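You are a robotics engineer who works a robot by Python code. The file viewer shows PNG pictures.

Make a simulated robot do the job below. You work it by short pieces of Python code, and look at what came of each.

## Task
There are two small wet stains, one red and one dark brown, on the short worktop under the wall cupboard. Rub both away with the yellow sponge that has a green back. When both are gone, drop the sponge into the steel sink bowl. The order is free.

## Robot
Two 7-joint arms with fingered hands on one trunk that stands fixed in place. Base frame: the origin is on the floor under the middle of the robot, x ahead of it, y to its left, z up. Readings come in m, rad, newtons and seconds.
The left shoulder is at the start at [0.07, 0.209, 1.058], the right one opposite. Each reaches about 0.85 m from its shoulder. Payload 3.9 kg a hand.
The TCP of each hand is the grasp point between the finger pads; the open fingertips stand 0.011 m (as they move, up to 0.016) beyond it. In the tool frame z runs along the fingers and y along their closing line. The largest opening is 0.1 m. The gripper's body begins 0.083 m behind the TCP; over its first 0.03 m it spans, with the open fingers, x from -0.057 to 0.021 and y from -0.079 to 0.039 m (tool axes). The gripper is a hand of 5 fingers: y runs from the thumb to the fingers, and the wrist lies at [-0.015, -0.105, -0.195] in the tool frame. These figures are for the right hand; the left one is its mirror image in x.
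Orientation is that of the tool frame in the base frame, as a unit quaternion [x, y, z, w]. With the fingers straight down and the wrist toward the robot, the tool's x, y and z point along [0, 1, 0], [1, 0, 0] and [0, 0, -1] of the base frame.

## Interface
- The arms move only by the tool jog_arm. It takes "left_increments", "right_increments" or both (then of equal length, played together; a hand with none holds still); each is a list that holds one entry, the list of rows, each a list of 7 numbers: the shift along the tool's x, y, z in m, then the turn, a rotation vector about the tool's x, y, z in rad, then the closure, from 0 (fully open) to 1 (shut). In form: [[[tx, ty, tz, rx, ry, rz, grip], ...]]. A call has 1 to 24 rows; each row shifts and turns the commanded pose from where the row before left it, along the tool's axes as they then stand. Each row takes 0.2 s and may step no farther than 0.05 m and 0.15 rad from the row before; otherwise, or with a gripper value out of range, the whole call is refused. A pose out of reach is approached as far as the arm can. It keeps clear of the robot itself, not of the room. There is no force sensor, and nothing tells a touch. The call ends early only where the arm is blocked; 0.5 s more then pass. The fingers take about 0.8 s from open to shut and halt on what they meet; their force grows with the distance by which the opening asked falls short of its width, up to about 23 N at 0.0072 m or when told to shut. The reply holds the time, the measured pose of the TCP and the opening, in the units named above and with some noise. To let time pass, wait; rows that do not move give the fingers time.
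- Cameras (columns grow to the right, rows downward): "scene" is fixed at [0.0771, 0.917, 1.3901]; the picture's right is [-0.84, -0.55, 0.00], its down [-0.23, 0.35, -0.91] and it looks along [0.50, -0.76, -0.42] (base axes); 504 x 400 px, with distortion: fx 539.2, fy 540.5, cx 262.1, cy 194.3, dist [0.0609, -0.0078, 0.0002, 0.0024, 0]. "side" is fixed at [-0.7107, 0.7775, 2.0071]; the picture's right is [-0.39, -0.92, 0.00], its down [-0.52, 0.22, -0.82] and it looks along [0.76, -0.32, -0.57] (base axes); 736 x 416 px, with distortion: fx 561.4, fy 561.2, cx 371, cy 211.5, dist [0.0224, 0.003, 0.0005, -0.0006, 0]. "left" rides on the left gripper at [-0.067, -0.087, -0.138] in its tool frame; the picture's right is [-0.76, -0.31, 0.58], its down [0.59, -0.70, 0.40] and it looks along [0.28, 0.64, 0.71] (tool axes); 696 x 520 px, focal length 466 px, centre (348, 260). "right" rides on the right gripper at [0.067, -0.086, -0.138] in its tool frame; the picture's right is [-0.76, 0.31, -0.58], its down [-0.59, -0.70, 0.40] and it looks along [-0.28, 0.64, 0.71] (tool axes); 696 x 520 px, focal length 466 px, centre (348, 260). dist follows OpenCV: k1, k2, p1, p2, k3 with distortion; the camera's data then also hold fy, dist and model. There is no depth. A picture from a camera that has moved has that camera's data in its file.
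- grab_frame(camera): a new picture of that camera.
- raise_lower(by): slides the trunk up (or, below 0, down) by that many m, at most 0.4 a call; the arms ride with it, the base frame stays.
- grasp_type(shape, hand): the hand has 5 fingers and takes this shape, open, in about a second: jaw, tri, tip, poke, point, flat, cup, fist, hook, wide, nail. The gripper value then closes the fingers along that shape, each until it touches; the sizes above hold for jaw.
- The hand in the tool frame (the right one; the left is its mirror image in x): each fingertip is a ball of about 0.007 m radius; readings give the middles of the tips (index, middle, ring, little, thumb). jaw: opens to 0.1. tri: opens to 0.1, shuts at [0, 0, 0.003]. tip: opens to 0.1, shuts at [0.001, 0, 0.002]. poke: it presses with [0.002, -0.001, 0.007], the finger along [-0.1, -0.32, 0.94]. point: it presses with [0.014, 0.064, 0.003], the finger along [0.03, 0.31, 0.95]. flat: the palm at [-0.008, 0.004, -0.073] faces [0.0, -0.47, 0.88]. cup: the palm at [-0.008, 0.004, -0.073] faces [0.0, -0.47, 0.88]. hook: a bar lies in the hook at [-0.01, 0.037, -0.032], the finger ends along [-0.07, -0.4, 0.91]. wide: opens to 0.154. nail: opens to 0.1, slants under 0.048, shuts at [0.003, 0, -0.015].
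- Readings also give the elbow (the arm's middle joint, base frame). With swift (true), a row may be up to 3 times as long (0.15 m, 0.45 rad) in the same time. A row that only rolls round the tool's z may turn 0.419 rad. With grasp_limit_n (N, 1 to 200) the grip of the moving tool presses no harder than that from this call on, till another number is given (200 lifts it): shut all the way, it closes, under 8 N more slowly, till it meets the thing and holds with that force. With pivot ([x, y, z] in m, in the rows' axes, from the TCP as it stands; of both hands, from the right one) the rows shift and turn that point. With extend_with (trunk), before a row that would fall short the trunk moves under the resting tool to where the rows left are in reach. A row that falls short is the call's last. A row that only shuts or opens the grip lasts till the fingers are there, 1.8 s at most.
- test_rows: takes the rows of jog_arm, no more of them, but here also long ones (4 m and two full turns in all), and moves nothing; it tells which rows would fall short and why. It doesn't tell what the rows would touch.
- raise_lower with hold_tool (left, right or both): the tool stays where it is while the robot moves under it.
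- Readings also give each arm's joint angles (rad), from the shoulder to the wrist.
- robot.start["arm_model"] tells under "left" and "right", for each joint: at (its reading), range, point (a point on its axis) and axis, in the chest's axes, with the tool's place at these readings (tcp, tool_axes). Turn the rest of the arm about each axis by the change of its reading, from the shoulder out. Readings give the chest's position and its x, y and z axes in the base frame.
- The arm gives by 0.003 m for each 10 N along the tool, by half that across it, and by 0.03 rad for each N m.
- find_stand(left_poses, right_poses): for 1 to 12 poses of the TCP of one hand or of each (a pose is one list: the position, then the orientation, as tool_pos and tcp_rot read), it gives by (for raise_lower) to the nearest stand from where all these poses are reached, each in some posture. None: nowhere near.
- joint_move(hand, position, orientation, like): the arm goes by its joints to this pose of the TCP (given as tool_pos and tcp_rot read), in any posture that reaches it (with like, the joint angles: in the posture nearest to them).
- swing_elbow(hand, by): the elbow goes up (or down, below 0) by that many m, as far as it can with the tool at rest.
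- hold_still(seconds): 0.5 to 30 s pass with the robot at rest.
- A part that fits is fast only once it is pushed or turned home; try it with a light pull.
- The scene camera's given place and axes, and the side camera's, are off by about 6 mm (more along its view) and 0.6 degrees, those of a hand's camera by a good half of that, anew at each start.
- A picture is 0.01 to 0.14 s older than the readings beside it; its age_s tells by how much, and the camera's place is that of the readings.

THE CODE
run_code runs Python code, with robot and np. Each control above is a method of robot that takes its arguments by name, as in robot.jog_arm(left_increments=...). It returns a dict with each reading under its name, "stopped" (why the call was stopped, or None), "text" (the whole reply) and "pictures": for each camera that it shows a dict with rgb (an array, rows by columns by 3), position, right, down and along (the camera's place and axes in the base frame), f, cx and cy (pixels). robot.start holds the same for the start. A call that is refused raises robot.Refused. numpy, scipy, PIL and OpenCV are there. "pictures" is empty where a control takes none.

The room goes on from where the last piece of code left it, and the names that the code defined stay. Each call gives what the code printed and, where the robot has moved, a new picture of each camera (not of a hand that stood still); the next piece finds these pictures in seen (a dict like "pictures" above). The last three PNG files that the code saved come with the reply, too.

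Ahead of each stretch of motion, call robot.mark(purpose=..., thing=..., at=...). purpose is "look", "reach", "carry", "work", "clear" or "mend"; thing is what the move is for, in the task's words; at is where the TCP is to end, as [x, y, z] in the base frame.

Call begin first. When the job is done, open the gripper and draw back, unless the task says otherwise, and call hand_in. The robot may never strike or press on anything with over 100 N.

Request:
begin()

```text
The code runs in /workdir/runs/start0.
time_s: 0.0
left_tool_pos: [0.4313, 0.415, 1.1825]
left_tcp_rot: [0.54, 0.842, -0.001, 0.0]
left_width: 0.0999
left_shape: jaw
left_fingertips: [[-0.0069, 0.0548, 0.0001], [0.0113, 0.0571, 0.0042], [0.0283, 0.0577, 0.0005], [0.0427, 0.0545, -0.0215], [0.0002, -0.0586, 0.0033]]
left_joint angles: [2.944, 1.33, 1.016, 1.751, -0.763, -2.309, 1.534]
left_elbow: [0.1061, 0.4795, 1.1458]
right_tool_pos: [0.5182, 0.0005, 1.1086]
right_tcp_rot: [0.539, 0.842, 0.0, 0.001]
right_width: 0.0999
right_shape: jaw
right_fingertips: [[0.0063, 0.0543, -0.0001], [-0.0108, 0.0566, 0.004], [-0.0277, 0.0569, -0.0003], [-0.0432, 0.0533, -0.0208], [-0.0009, -0.0577, 0.0024]]
right_joint angles: [2.489, 0.539, 1.19, 1.693, 1.59, 1.311, -2.836]
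right_elbow: [0.2395, -0.3361, 1.2617]
trunk travel left (down, up): [-0.7, 0.14]
chest position: [-0.0001, 0.0006, 1.0582]
chest axes: [[1.0, 0.0, 0.0], [0.0, 1.0, 0.0], [0.0, 0.0, 1.0]]
at 0 s; pictures: scene, right, left, side
```

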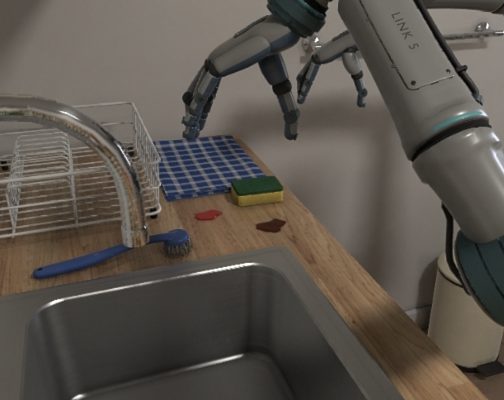

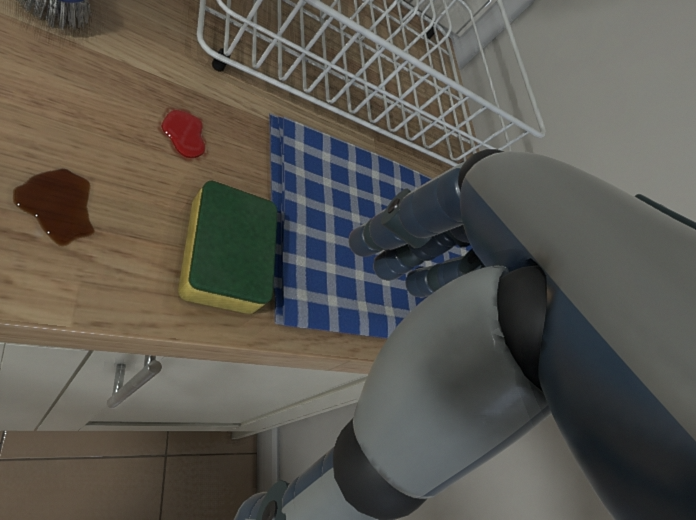

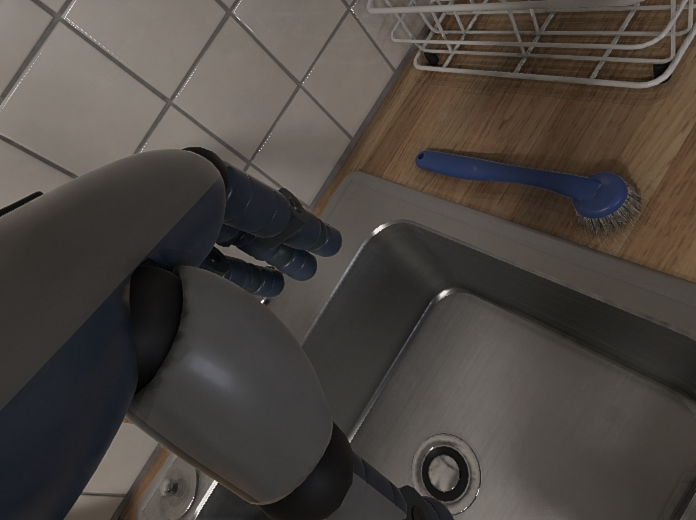

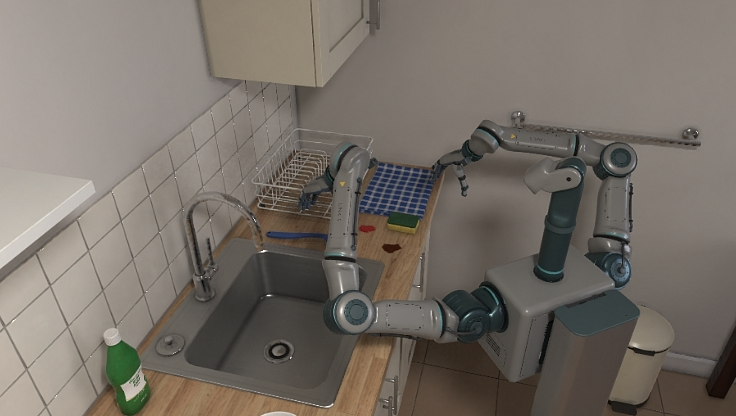

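```python
import numpy as np, cv2
from PIL import Image
S=robot.start
print(S.keys())
for k,p in S['pictures'].items():
    print(k,{a:(b if a!='rgb' else b.shape) for a,b in p.items()})
print(S['arm_model'])
for k in ['scene','right','side']:
    im=S['pictures'][k]['rgb']
    Image.fromarray(im).resize((im.shape[1]*2,im.shape[0]*2),Image.LANCZOS).save(f'{k}0.png')
```

```text
dict_keys(['stopped', 'text', 'time_s', 'left_tool_pos', 'left_tcp_rot', 'left_width', 'left_shape', 'left_fingertips', 'left_joint angles', 'left_elbow', 'right_tool_pos', 'right_tcp_rot', 'right_width', 'right_shape', 'right_fingertips', 'right_joint angles', 'right_elbow', 'trunk travel left (down, up)', 'chest position', 'chest axes', 'pictures', 'arm_model'])
scene {'position': array([0.0771, 0.917 , 1.3901]), 'right': array([-0.8361, -0.5485,  0.    ]), 'down': array([-0.2328,  0.3548, -0.9055]), 'along': array([ 0.4967, -0.7571, -0.4244]), 'f': 539.2, 'cx': 262.1, 'cy': 194.3, 'fy': 540.5, 'dist': array([ 0.0609, -0.0078,  0.0002,  0.0024,  0.    ]), 'model': 'radial', 'age_s': 0.051, 'rgb': (400, 504, 3)}
right {'position': array([0.4115, 0.0252, 1.2458]), 'right': array([ 0.5945, -0.5593,  0.5778]), 'down': array([-0.3931, -0.829 , -0.3979]), 'along': array([ 0.7014,  0.0094, -0.7126]), 'f': 466.4, 'cx': 348.0, 'cy': 260.0, 'age_s': 0.053, 'rgb': (520, 696, 3)}
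left {'position': array([0.3828, 0.3172, 1.3191]), 'right': array([ 0.0371, -0.8161, -0.5768]), 'down': array([-0.8847,  0.2417, -0.3988]), 'along': array([ 0.4648,  0.525 , -0.7129]), 'f': 466.4, 'cx': 348.0, 'cy': 260.0, 'age_s': 0.042, 'rgb': (520, 696, 3)}
side {'position': array([-0.7107,  0.7775,  2.0071]), 'right': array([-0.3948, -0.9188,  0.    ]), 'down': array([-0.5221,  0.2244, -0.8228]), 'along': array([ 0.756 , -0.3249, -0.5683]), 'f': 561.4, 'cx': 371.0, 'cy': 211.5, 'fy': 561.2, 'dist': array([ 0.0224,  0.003 ,  0.0005, -0.0006,  0.    ]), 'model': 'radial', 'age_s': 0.027, 'rgb': (416, 736, 3)}
{'left': {'at': [2.94454, 1.33046, 1.01578, 1.75057, -0.76271, -2.30977, 1.53502], 'range': [[-1.15192, 2.96706], [-0.40143, 2.56563], [-2.56563, 2.56563], [0.03491, 2.51327], [-2.86234, 2.86234], [-2.86234, 2.86234], [-3.00197, 3.00197]], 'point': [[0.07, 0.1395, 0.0], [0.07, 0.2087, 0.0], [0.074, 0.2927, 0.0202], [0.1035, 0.4826, 0.0882], [0.1795, 0.4697, 0.1692], [0.3305, 0.3843, 0.3188], [0.3606, 0.3981, 0.2749]], 'axis': [[0.0, -1.0, 0.0], [-0.9807, 0.0, 0.1957], [-0.0466, -0.9713, -0.2334], [0.7333, 0.1254, -0.6682], [-0.659, 0.3727, -0.6533], [-0.8887, -0.4422, -0.1213], [-0.5469, -0.2511, 0.7986]], 'slides': [False, False, False, False, False, False, False], 'tcp': [0.4324, 0.4146, 0.1239], 'tool_axes': [[-0.4173, 0.9088, 0.0], [0.9088, 0.4173, 0.0], [0.0, 0.0, -1.0]]}, 'right': {'at': [2.48866, 0.53896, 1.18997, 1.69262, 1.59017, 1.31144, -2.83616], 'range': [[-1.15192, 2.96706], [-0.40143, 2.56563], [-2.56563, 2.56563], [0.03491, 2.51327], [-2.86234, 2.86234], [-2.86234, 2.86234], [-3.00197, 3.00197]], 'point': [[0.07, -0.1395, 0.0], [0.07, -0.2088, 0.0], [0.115, -0.2531, 0.0589], [0.2376, -0.333, 0.201], [0.3108, -0.2533, 0.229], [0.4292, -0.0578, 0.2447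], [0.4592, -0.044, 0.2008]], 'axis': [[0.0, -1.0, 0.0], [0.7943, 0.0, -0.6075], [0.5213, -0.5133, 0.6817], [-0.6215, 0.319, 0.7155], [0.517, 0.8532, 0.0687], [-0.2613, 0.7894, -0.5555], [0.546, 0.2522, -0.7989]], 'slides': [False, False, False, False, False, False, False], 'tcp': [0.5183, -0.0001, 0.0498], 'tool_axes': [[-0.4183, 0.9083, 0.0008], [0.9083, 0.4183, -0.0005], [-0.0008, 0.0005, -1.0]]}}
at 0 s; pictures: scene0.png, right0.png, side0.png
```

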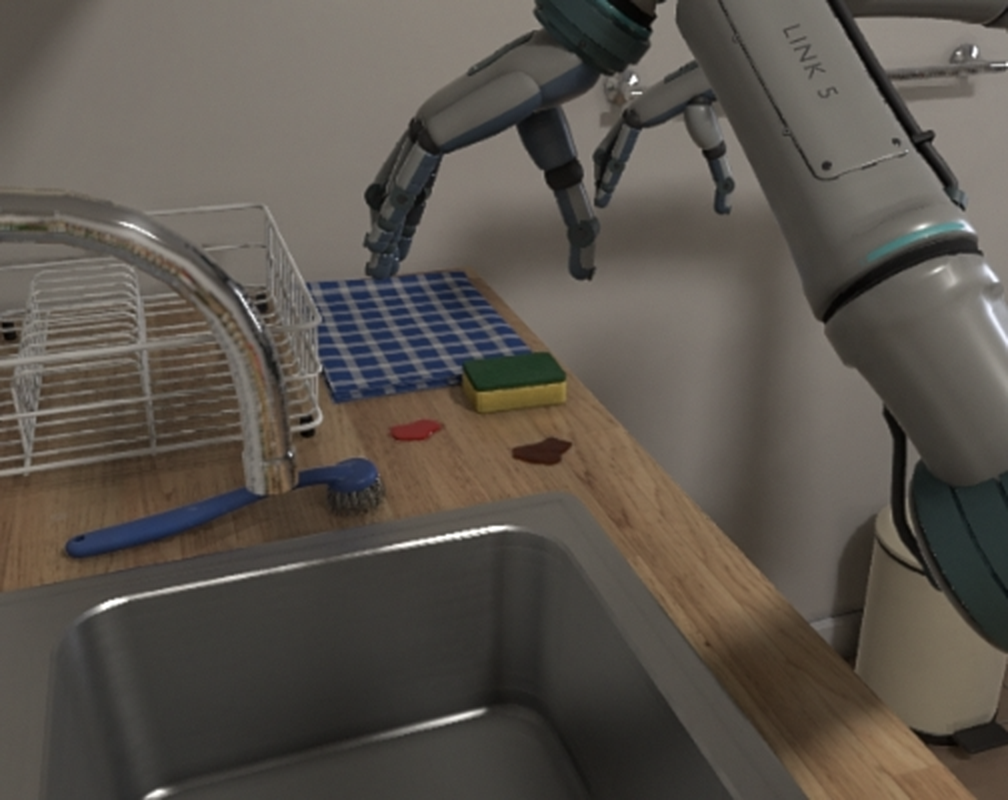

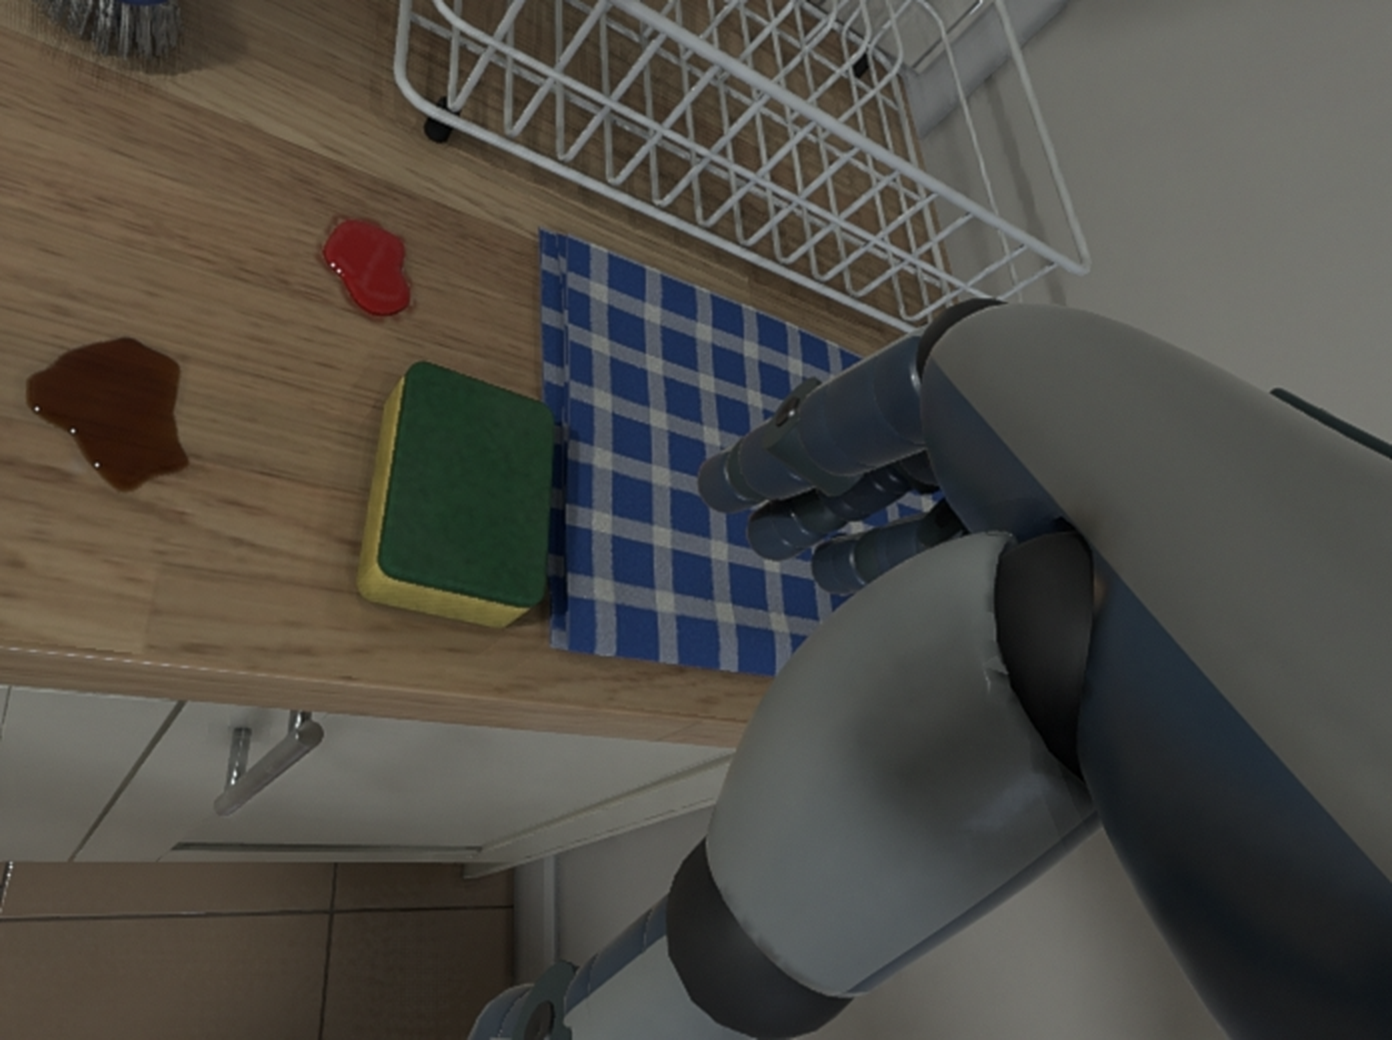

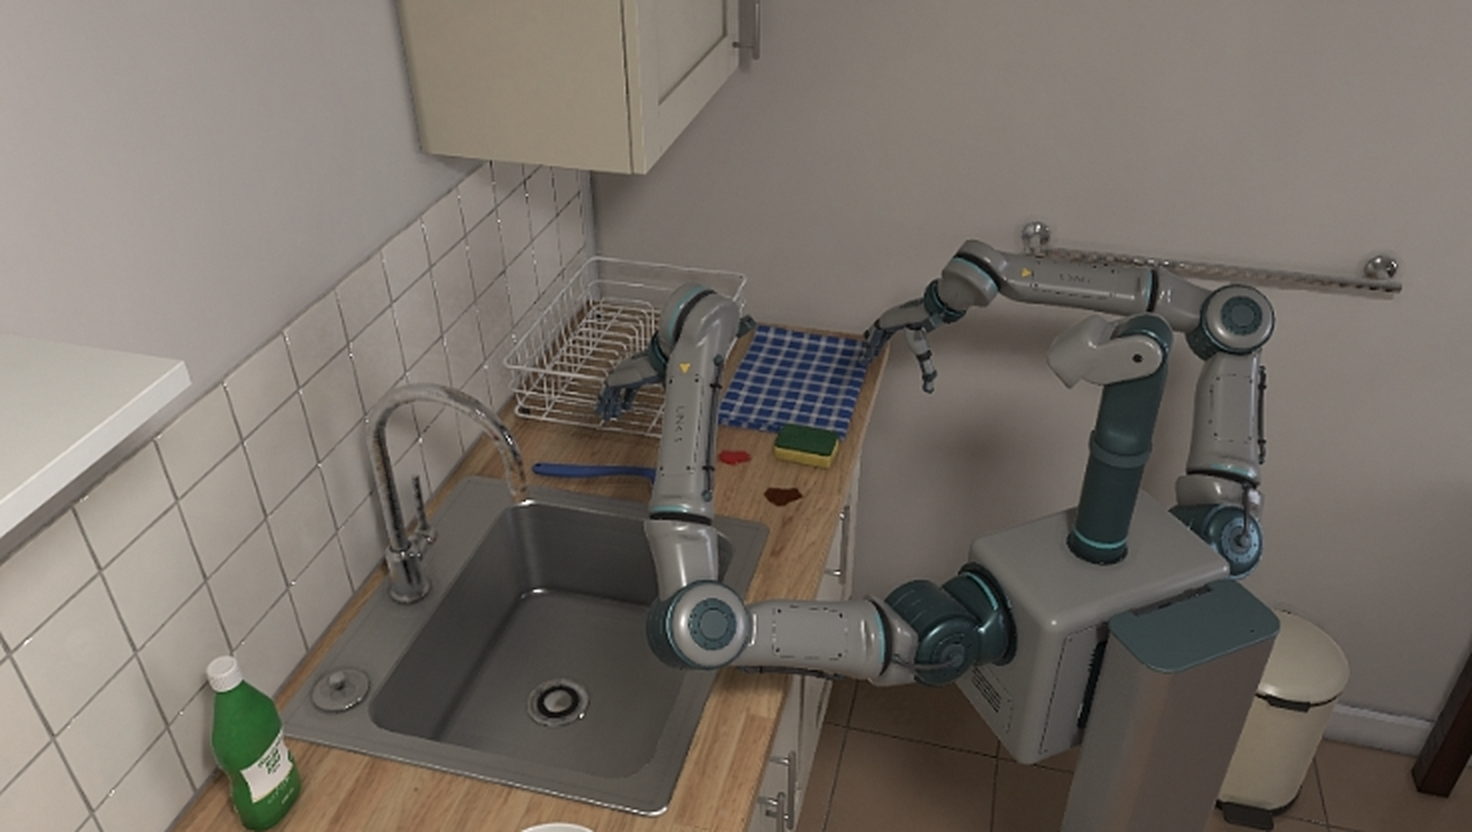

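```python
from scipy.spatial.transform import Rotation as Rot
def Kof(p): return np.array([[p['f'],0,p['cx']],[0,p.get('fy',p['f']),p['cy']],[0,0,1.]])
def Dof(p): return np.array(p['dist'],float) if p.get('dist') is not None else np.zeros(5)
def Rof(p):
    M=np.array([p['right'],p['down'],p['along']],float)
    u,s,vt=np.linalg.svd(M); return u@vt
def ray(p,uv):
    n=cv2.undistortPoints(np.array([[uv]],float),Kof(p),Dof(p))[0,0]
    d=Rof(p).T@np.array([n[0],n[1],1]); return np.array(p['position'],float),d/np.linalg.norm(d)
def proj(p,X):
    X=np.atleast_2d(np.array(X,float)); Xc=(X-p['position'])@Rof(p).T
    return cv2.projectPoints(Xc,np.zeros(3),np.zeros(3),Kof(p),Dof(p))[0][:,0,:]
def onz(p,uv,z):
    o,d=ray(p,uv); return o+d*(z-o[2])/d[2]
def tri(obs):
    A=np.zeros((3,3));b=np.zeros(3);rs=[]
    for p,uv in obs:
        o,d=ray(p,uv);M=np.eye(3)-np.outer(d,d);A+=M;b+=M@o;rs.append((o,d))
    X=np.linalg.solve(A,b)
    return X,[np.linalg.norm(np.cross(X-o,d)) for o,d in rs]
def crop(p,box,s,name,pts=None):
    im=Image.fromarray(p['rgb']).crop(box); im=im.resize((im.width*s,im.height*s),Image.BICUBIC)
    a=np.array(im).copy()
    # ticks
    for x in range((box[0]//10+1)*10,box[2],10):
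        X=int((x-box[0]+0.5)*s); cv2.line(a,(X,0),(X,8),(255,255,0),1)
        if x%20==0: cv2.putText(a,str(x),(X-12,22),cv2.FONT_HERSHEY_SIMPLEX,0.4,(255,255,0),1)
    for y in range((box[1]//10+1)*10,box[3],10):
        Y=int((y-box[1]+0.5)*s); cv2.line(a,(0,Y),(8,Y),(255,255,0),1)
        if y%20==0: cv2.putText(a,str(y),(10,Y+4),cv2.FONT_HERSHEY_SIMPLEX,0.4,(255,255,0),1)
    if pts is not None:
        for u,v in pts: cv2.circle(a,(int((u-box[0]+.5)*s),int((v-box[1]+.5)*s)),3,(255,0,255),1)
    Image.fromarray(a).save(name)
P=S['pictures']
crop(P['scene'],(150,150,310,260),7,'a.png')
crop(P['side'],(340,190,450,270),9,'b.png')
crop(P['right'],(0,90,320,340),4,'c.png')
```

```text
at 0 s; pictures: a.png, b.png, c.png
```

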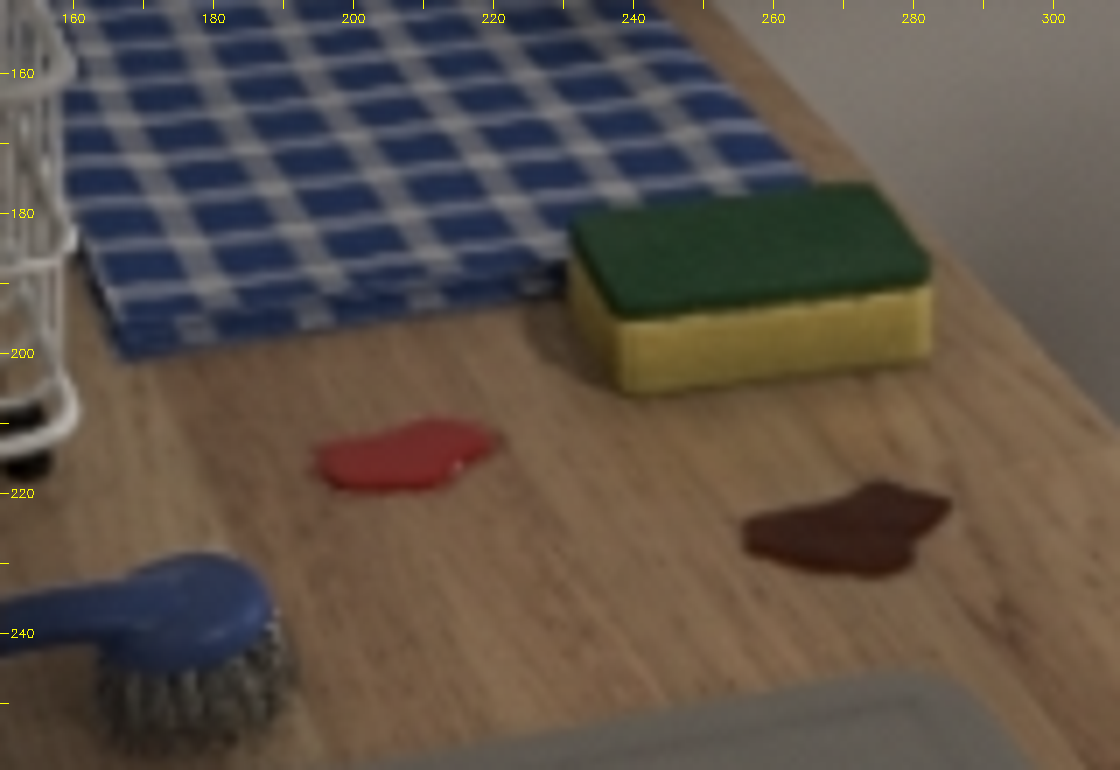

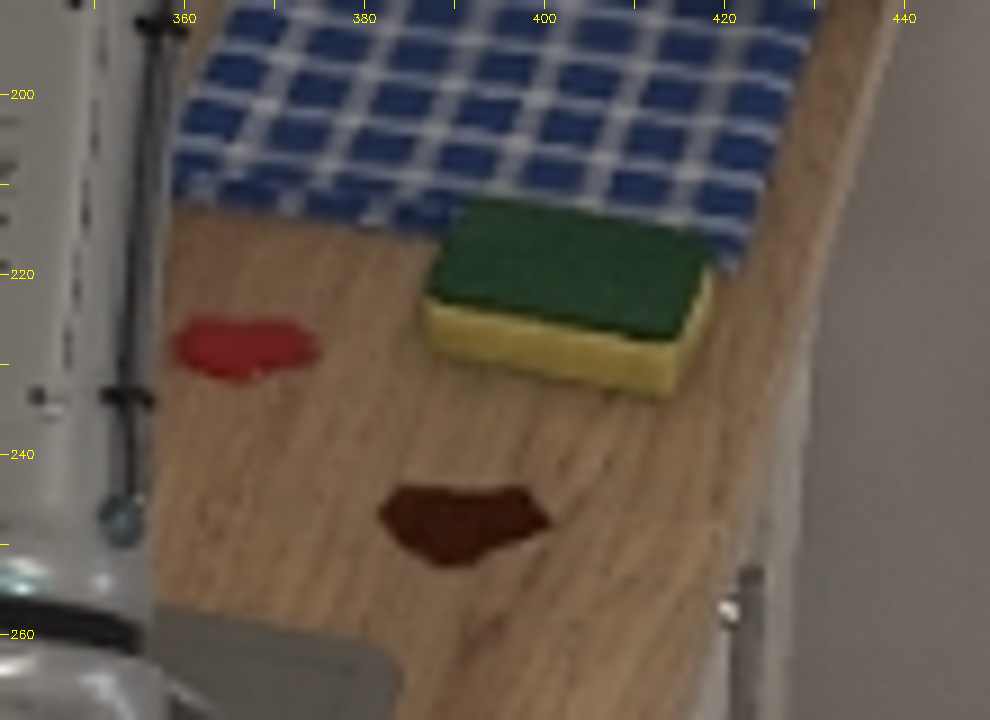

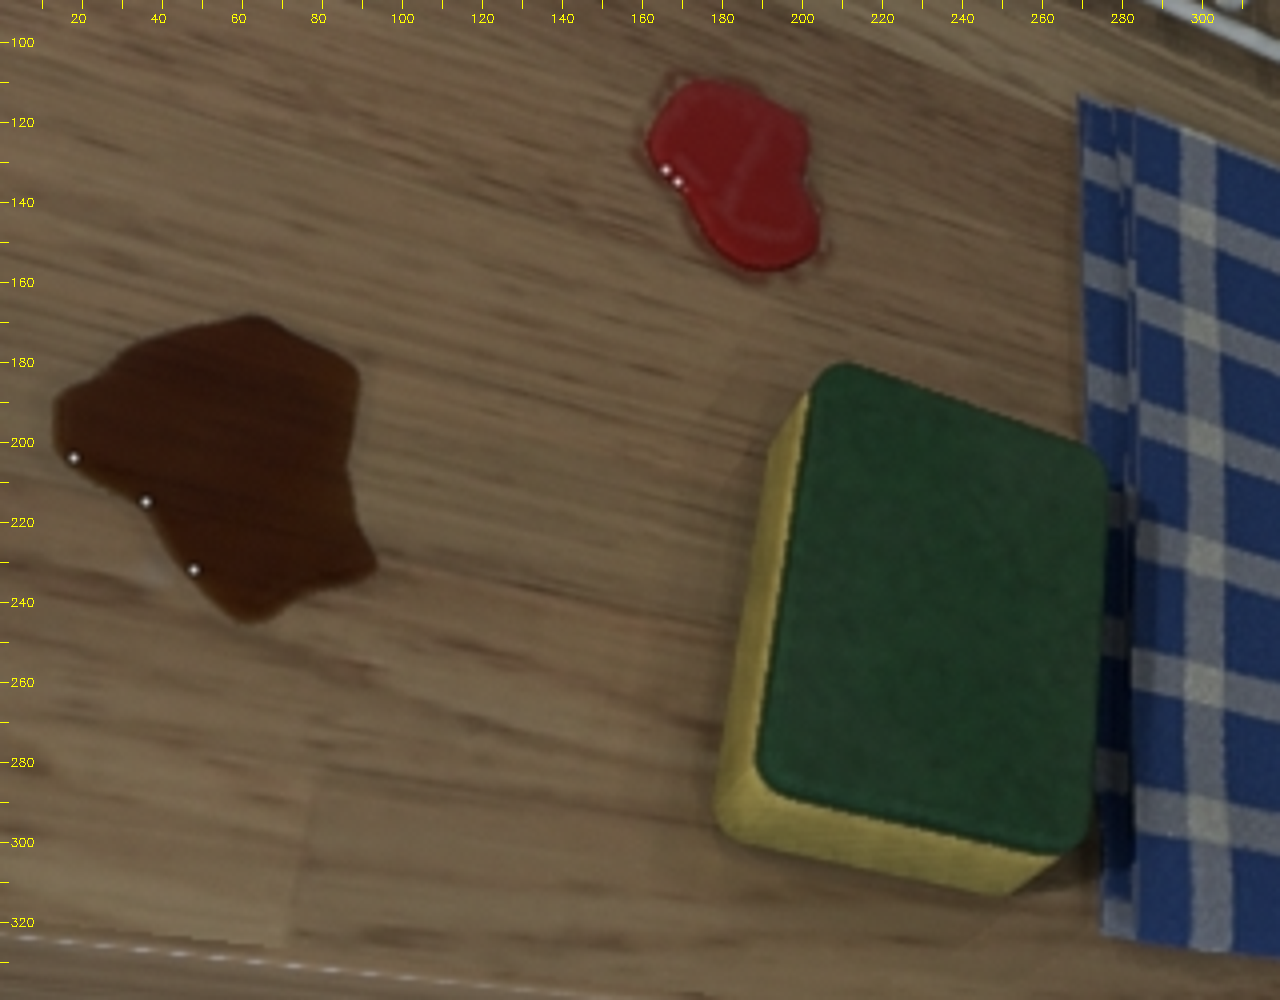

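```python
np.set_printoptions(precision=4,suppress=True)
sc,sd,rt,lf=P['scene'],P['side'],P['right'],P['left']
def cen(p,box,fn):
    a=p['rgb'].astype(float)[box[1]:box[3],box[0]:box[2]]
    m=fn(a); ys,xs=np.nonzero(m); return (xs.mean()+box[0],ys.mean()+box[1]),m.sum()
red=lambda a:(a[...,0]>1.9*a[...,1])&(a[...,0]>80)
brn=lambda a:(a[...,1]<55)&(a[...,0]<90)&(a[...,0]>a[...,1]*1.2)
r=[cen(sc,(190,205,226,224),red),cen(sd,(357,222,380,236),red),cen(rt,(155,100,215,165),red)]
b=[cen(sc,(250,214,290,236),brn),cen(sd,(378,240,404,256),brn),cen(rt,(5,160,100,250),brn)]
print(r,b)
for nm,l in (('red',r),('brown',b)):
    o=list(zip([sc,sd,rt],[x[0] for x in l]))
    print(nm,tri(o),tri([o[0],o[2]]),tri([o[1],o[2]]),tri(o[:2]))
# towel corner
print('towel',tri([(sc,(166.8,201)),(rt,(269.2,113))]))
print('towel2',tri([(sd,(421.5,220)),(rt,(275,323))]))
# sponge top corners
for nm,o in dict(
 farL=[(sc,(238.3,192.5)),(sd,(386.5,220.5)),(rt,(204,177))],
 nearL=[(sc,(283,187)),(sd,(414.5,226)),(rt,(188,286))],
 nearR=[(sc,(274,175.3)),(sd,(418.5,215)),(rt,(271,304))],
 farR=[(sc,(230.3,180.5)),(sd,(391.5,211)),(rt,(277,202))]).items():
    print(nm,tri(o),tri([o[0],o[2]]))
print('brush', tri([(sc,(177,237)),(lf,(601,193))]), tri([(sc,(37,273)),(lf,(421,157)),(sd,(269,234.5))]))
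print('drain', tri([(sd,(279,351)),(lf,(445,472))]))
```

```text
[((np.float64(207.5672514619883), np.float64(214.88888888888889)), np.int64(171)), ((np.float64(366.45238095238096), np.float64(228.27380952380952)), np.int64(84)), ((np.float64(183.9370477568741), np.float64(132.17076700434154)), np.int64(1382))] [((np.float64(270.80898876404495), np.float64(225.6067415730337)), np.int64(267)), ((np.float64(390.6475409836066), np.float64(247.52459016393442)), np.int64(122)), ((np.float64(57.21707137601177), np.float64(203.98160412067696)), np.int64(4077))]
red (array([0.6636, 0.2051, 0.9132]), [np.float64(0.005603861530852237), np.float64(0.0021101207801376416), np.float64(0.0038335339878935483)]) (array([0.6643, 0.2061, 0.9136]), [np.float64(0.004668632557138409), np.float64(0.004668632557138068)]) (array([0.6597, 0.2043, 0.9134]), [np.float64(0.0008517103649936208), np.float64(0.0008517103649934393)]) (array([0.6704, 0.2012, 0.9102]), [np.float64(0.003352808838490595), np.float64(0.003352808838490489)])
brown (array([0.5386, 0.1749, 0.9139]), [np.float64(0.005943660219884519), np.float64(0.0015978555999201266), np.float64(0.004469116824549668)]) (array([0.539 , 0.1755, 0.9144]), [np.float64(0.005190828683877607), np.float64(0.005190828683877708)]) (array([0.5349, 0.1742, 0.9141]), [np.float64(0.001219684859121081), np.float64(0.0012196848591211418)]) (array([0.5456, 0.1708, 0.9102]), [np.float64(0.0031174259529570137), np.float64(0.003117425952957203)])
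towel (array([0.7699, 0.2048, 0.9138]), [np.float64(0.004889196809431699), np.float64(0.004889196809431734)])
towel2 (array([0.6242, 0.0198, 0.9185]), [np.float64(0.0006237682857612137), np.float64(0.0006237682857613344)])
farL (array([0.6322, 0.147 , 0.9466]), [np.float64(0.005147929097527492), np.float64(0.0014521092075926289), np.float64(0.005119749239459255)]) (array([0.6324, 0.1479, 0.9461]), [np.float64(0.005057907116298444), np.float64(0.005057907116298383)])
nearL (array([0.5714, 0.0764, 0.9459]), [np.float64(0.007175275032456736), np.float64(0.0014793534089289563), np.float64(0.00629834754446574)]) (array([0.5716, 0.0773, 0.9459]), [np.float64(0.006700502908534216), np.float64(0.0067005029085342345)])
nearR (array([0.6203, 0.035 , 0.9451]), [np.float64(0.0056878821274435965), np.float64(0.0007722391286062569), np.float64(0.00633388408000031)]) (array([0.6202, 0.035 , 0.9446]), [np.float64(0.006005101754637665), np.float64(0.006005101754637546)])
farR (array([0.6824, 0.1057, 0.9434]), [np.float64(0.00560571257094594), np.float64(0.0017676337553752062), np.float64(0.0039703884304793545)]) (array([0.6829, 0.1063, 0.944 ]), [np.float64(0.004772259447792436), np.float64(0.004772259447792516)])
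brush (array([0.6246, 0.3369, 0.9418]), [np.float64(0.0030198309424038557), np.float64(0.003019830942403704)]) (array([0.7579, 0.5098, 0.9168]), [np.float64(0.005769348253820153), np.float64(0.0010074319666958553), np.float64(0.005828897802558186)])
drain (array([0.4228, 0.5823, 0.7405]), [np.float64(0.00022911013078224634), np.float64(0.00022911013078227607)])
at 0 s; pictures: none, as the robot has not moved
```

```python
def avg(cam,n=5):
    fs=[robot.grab_frame(camera=cam) for _ in range(n)]
    return fs
f=robot.grab_frame(camera='scene'); print(f.keys(), f['pictures'].keys())
def grab(cam,n=4):
    ps=[robot.grab_frame(camera=cam)['pictures'][cam] for _ in range(n)]
    p=dict(ps[0]); p['rgb']=np.clip(np.mean([q['rgb'].astype(float) for q in ps],0)+.5,0,255).astype(np.uint8)
    for k in ('position','right','down','along'): p[k]=np.mean([q[k] for q in ps],0)
    return p
sc,sd,rt,lf=[grab(c) for c in ('scene','side','right','left')]
def tips(r,h):
    R=Rot.from_quat(r[h+'_tcp_rot']).as_matrix()
    return np.array(r[h+'_tool_pos'])+np.array(r[h+'_fingertips'])@R.T
TL,TR=tips(S,'left'),tips(S,'right')
print(TL,TR)
print(proj(sc,TL),proj(sc,TR),proj(sd,TL),proj(sd,TR),proj(rt,TR),proj(lf,TL),sep='\n')
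def gam(p,g=0.7):
    q=dict(p); q['rgb']=(255*(p['rgb']/255.)**g).astype(np.uint8); return q
crop(gam(sc),(170,60,380,150),6,'a.png',np.vstack([proj(sc,TL),proj(sc,TR)]))
crop(gam(sd),(280,140,480,230),6,'b.png',np.vstack([proj(sd,TL),proj(sd,TR)]))
crop(gam(rt),(330,180,480,320),6,'c.png',proj(rt,TR))
```

```text
dict_keys(['stopped', 'text', 'taken', 'pictures']) dict_keys(['scene'])
[[0.484  0.4316 1.1823]
 [0.4785 0.4491 1.1782]
 [0.4719 0.4648 1.1819]
 [0.463  0.4766 1.2039]
 [0.378  0.3907 1.1793]] [[ 0.5649  0.029   1.1087]
 [ 0.5741  0.0144  1.1047]
 [ 0.5815 -0.0008  1.109 ]
 [ 0.5847 -0.0164  1.1295]
 [ 0.4662 -0.0245  1.1061]]
[[201.4602 129.4764]
 [195.9368 137.484 ]
 [191.4627 139.2155]
 [189.6552 124.8904]
 [293.5596 138.3593]]
[[303.5851 103.1916]
 [303.0319 102.8197]
 [303.6533  98.3361]
 [306.4789  86.1026]
 [363.016  105.7084]]
[[312.7766 202.9075]
 [307.1906 206.739 ]
 [302.1135 208.1993]
 [298.1557 203.9378]
 [341.5332 221.7645]]
[[431.1679 180.5427]
 [433.8361 179.2529]
 [437.1238 175.9146]
 [441.5046 168.6999]
 [462.9498 193.5794]]
[[370.4777 239.8391]
 [394.0725 262.5763]
 [426.7911 279.8041]
 [482.9877 288.9846]
 [278.7481 515.4103]]
[[323.6117 243.3193]
 [298.348  267.4581]
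 [266.2691 284.831 ]
 [208.8209 290.9625]
 [418.1159 526.7855]]
at 0 s; pictures: a.png, b.png, c.png
```

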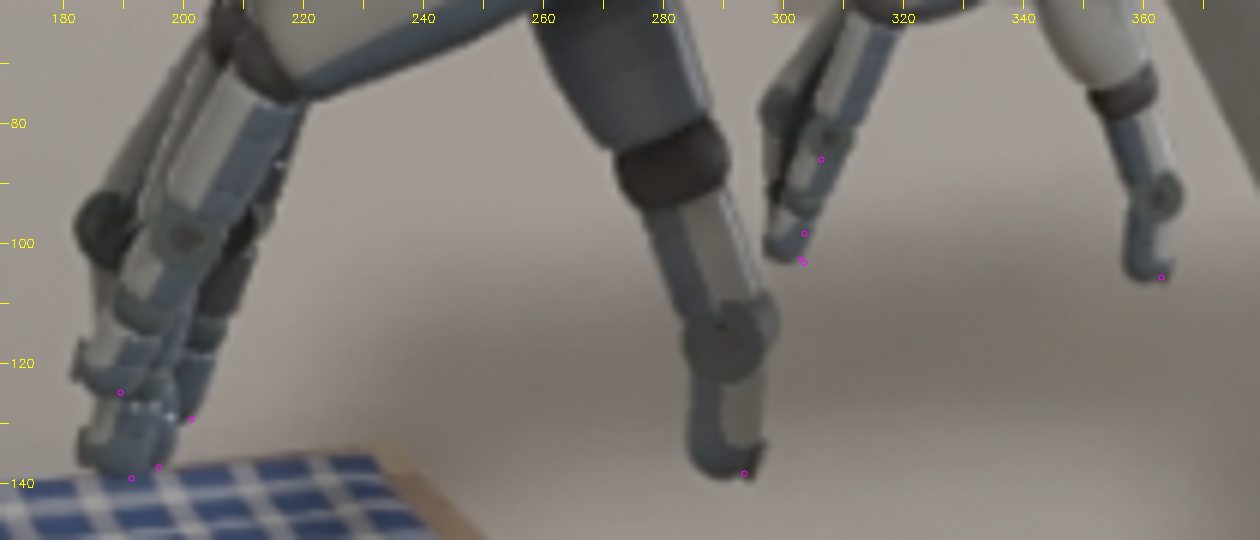

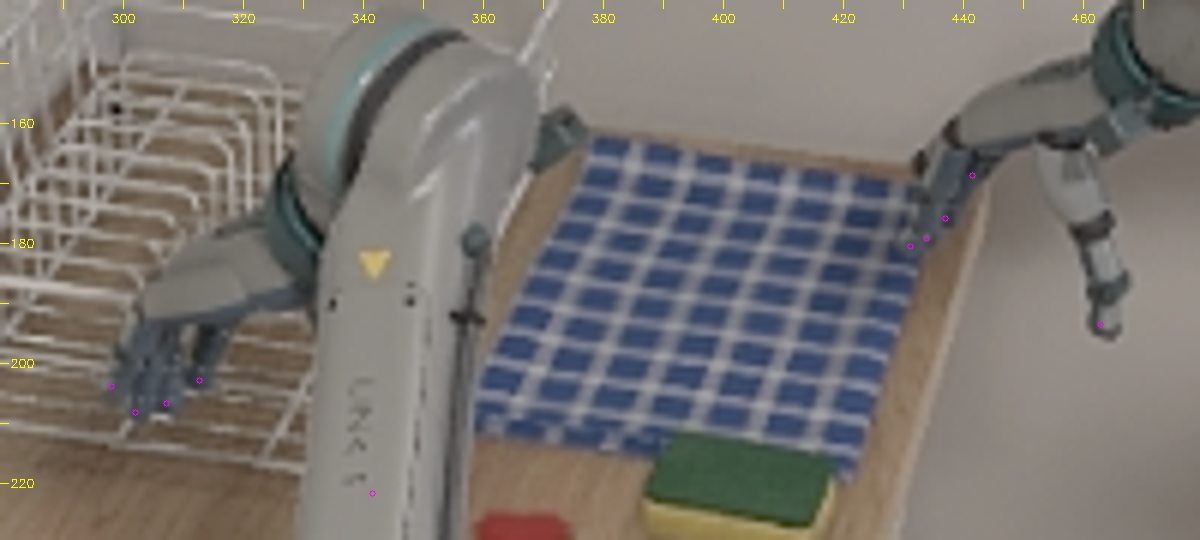

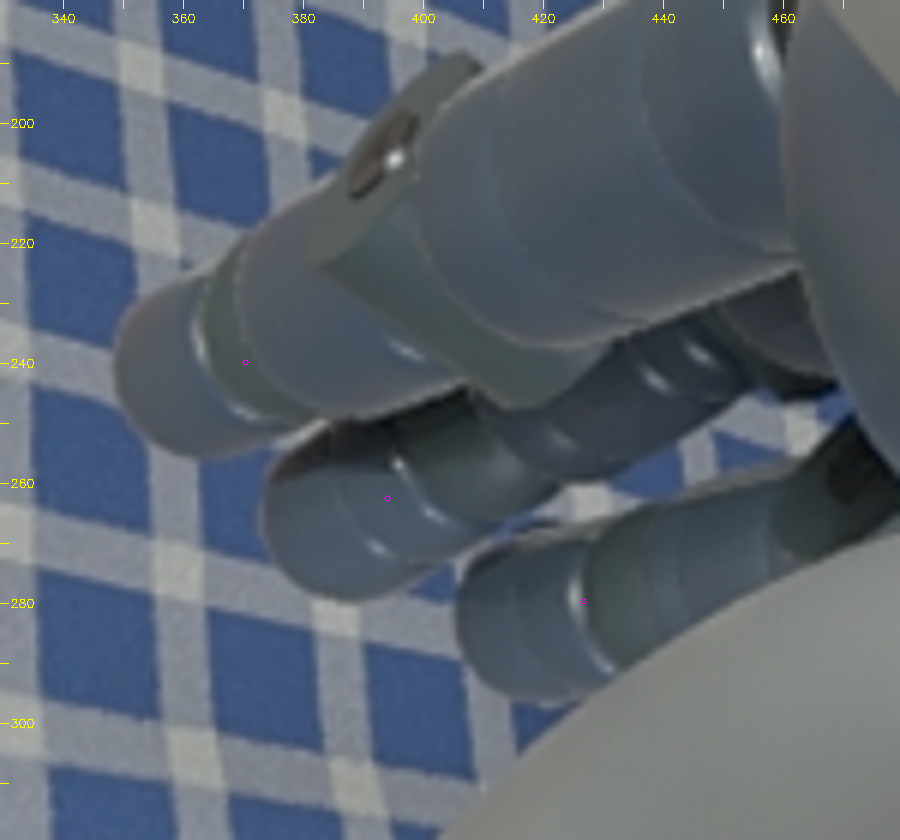

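```python
crop(gam(lf),(230,200,380,320),6,'a.png',proj(lf,TL))
crop(gam(sc),(0,80,250,300),5,'b.png')
crop(gam(lf),(340,0,696,300),4,'c.png')
```

```text
at 0 s; pictures: a.png, b.png, c.png
```

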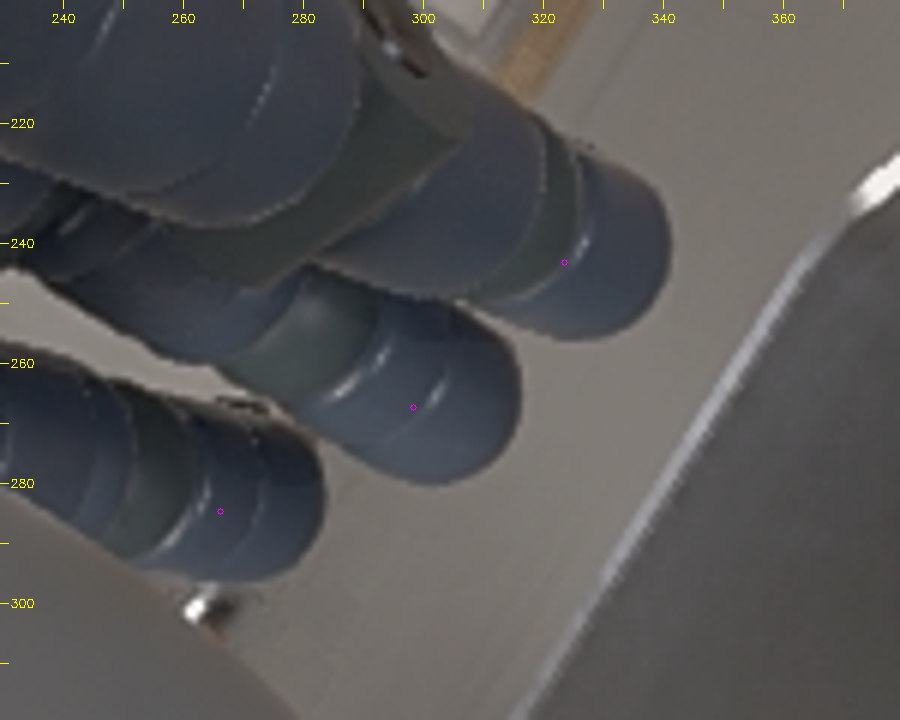

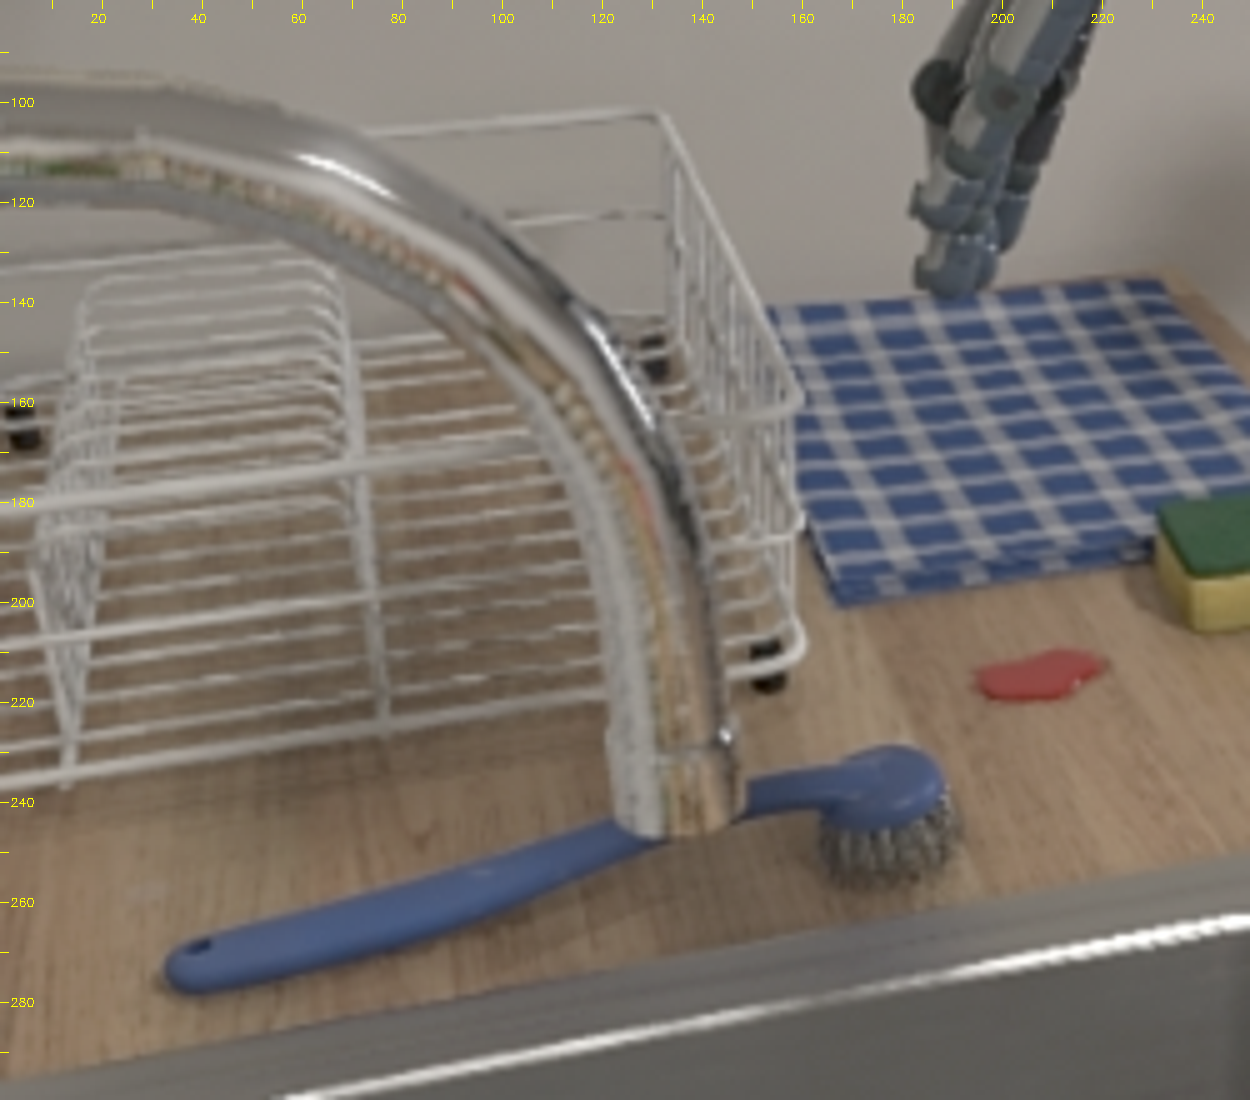

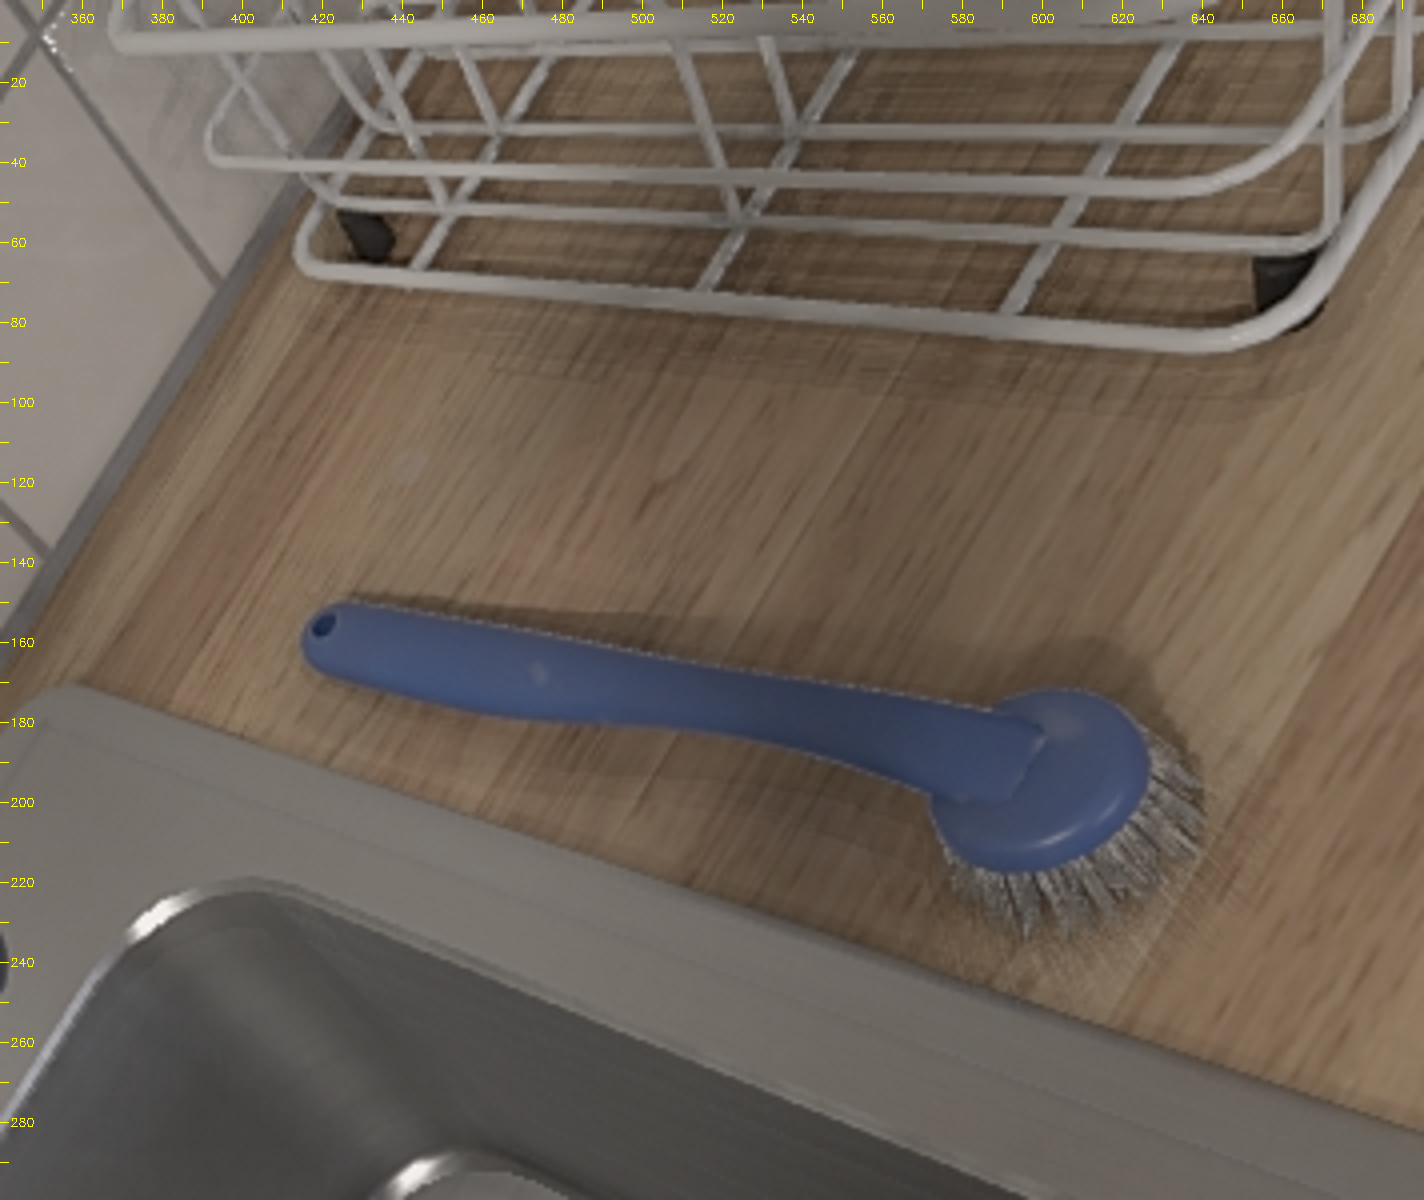

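```python
crop(gam(sd),(130,170,410,416),5,'d.png')
crop(gam(rt),(160,0,560,200),4,'e.png')
crop(gam(sd),(230,60,460,250),6,'f.png')
```

```text
at 0 s; pictures: d.png, e.png, f.png
```

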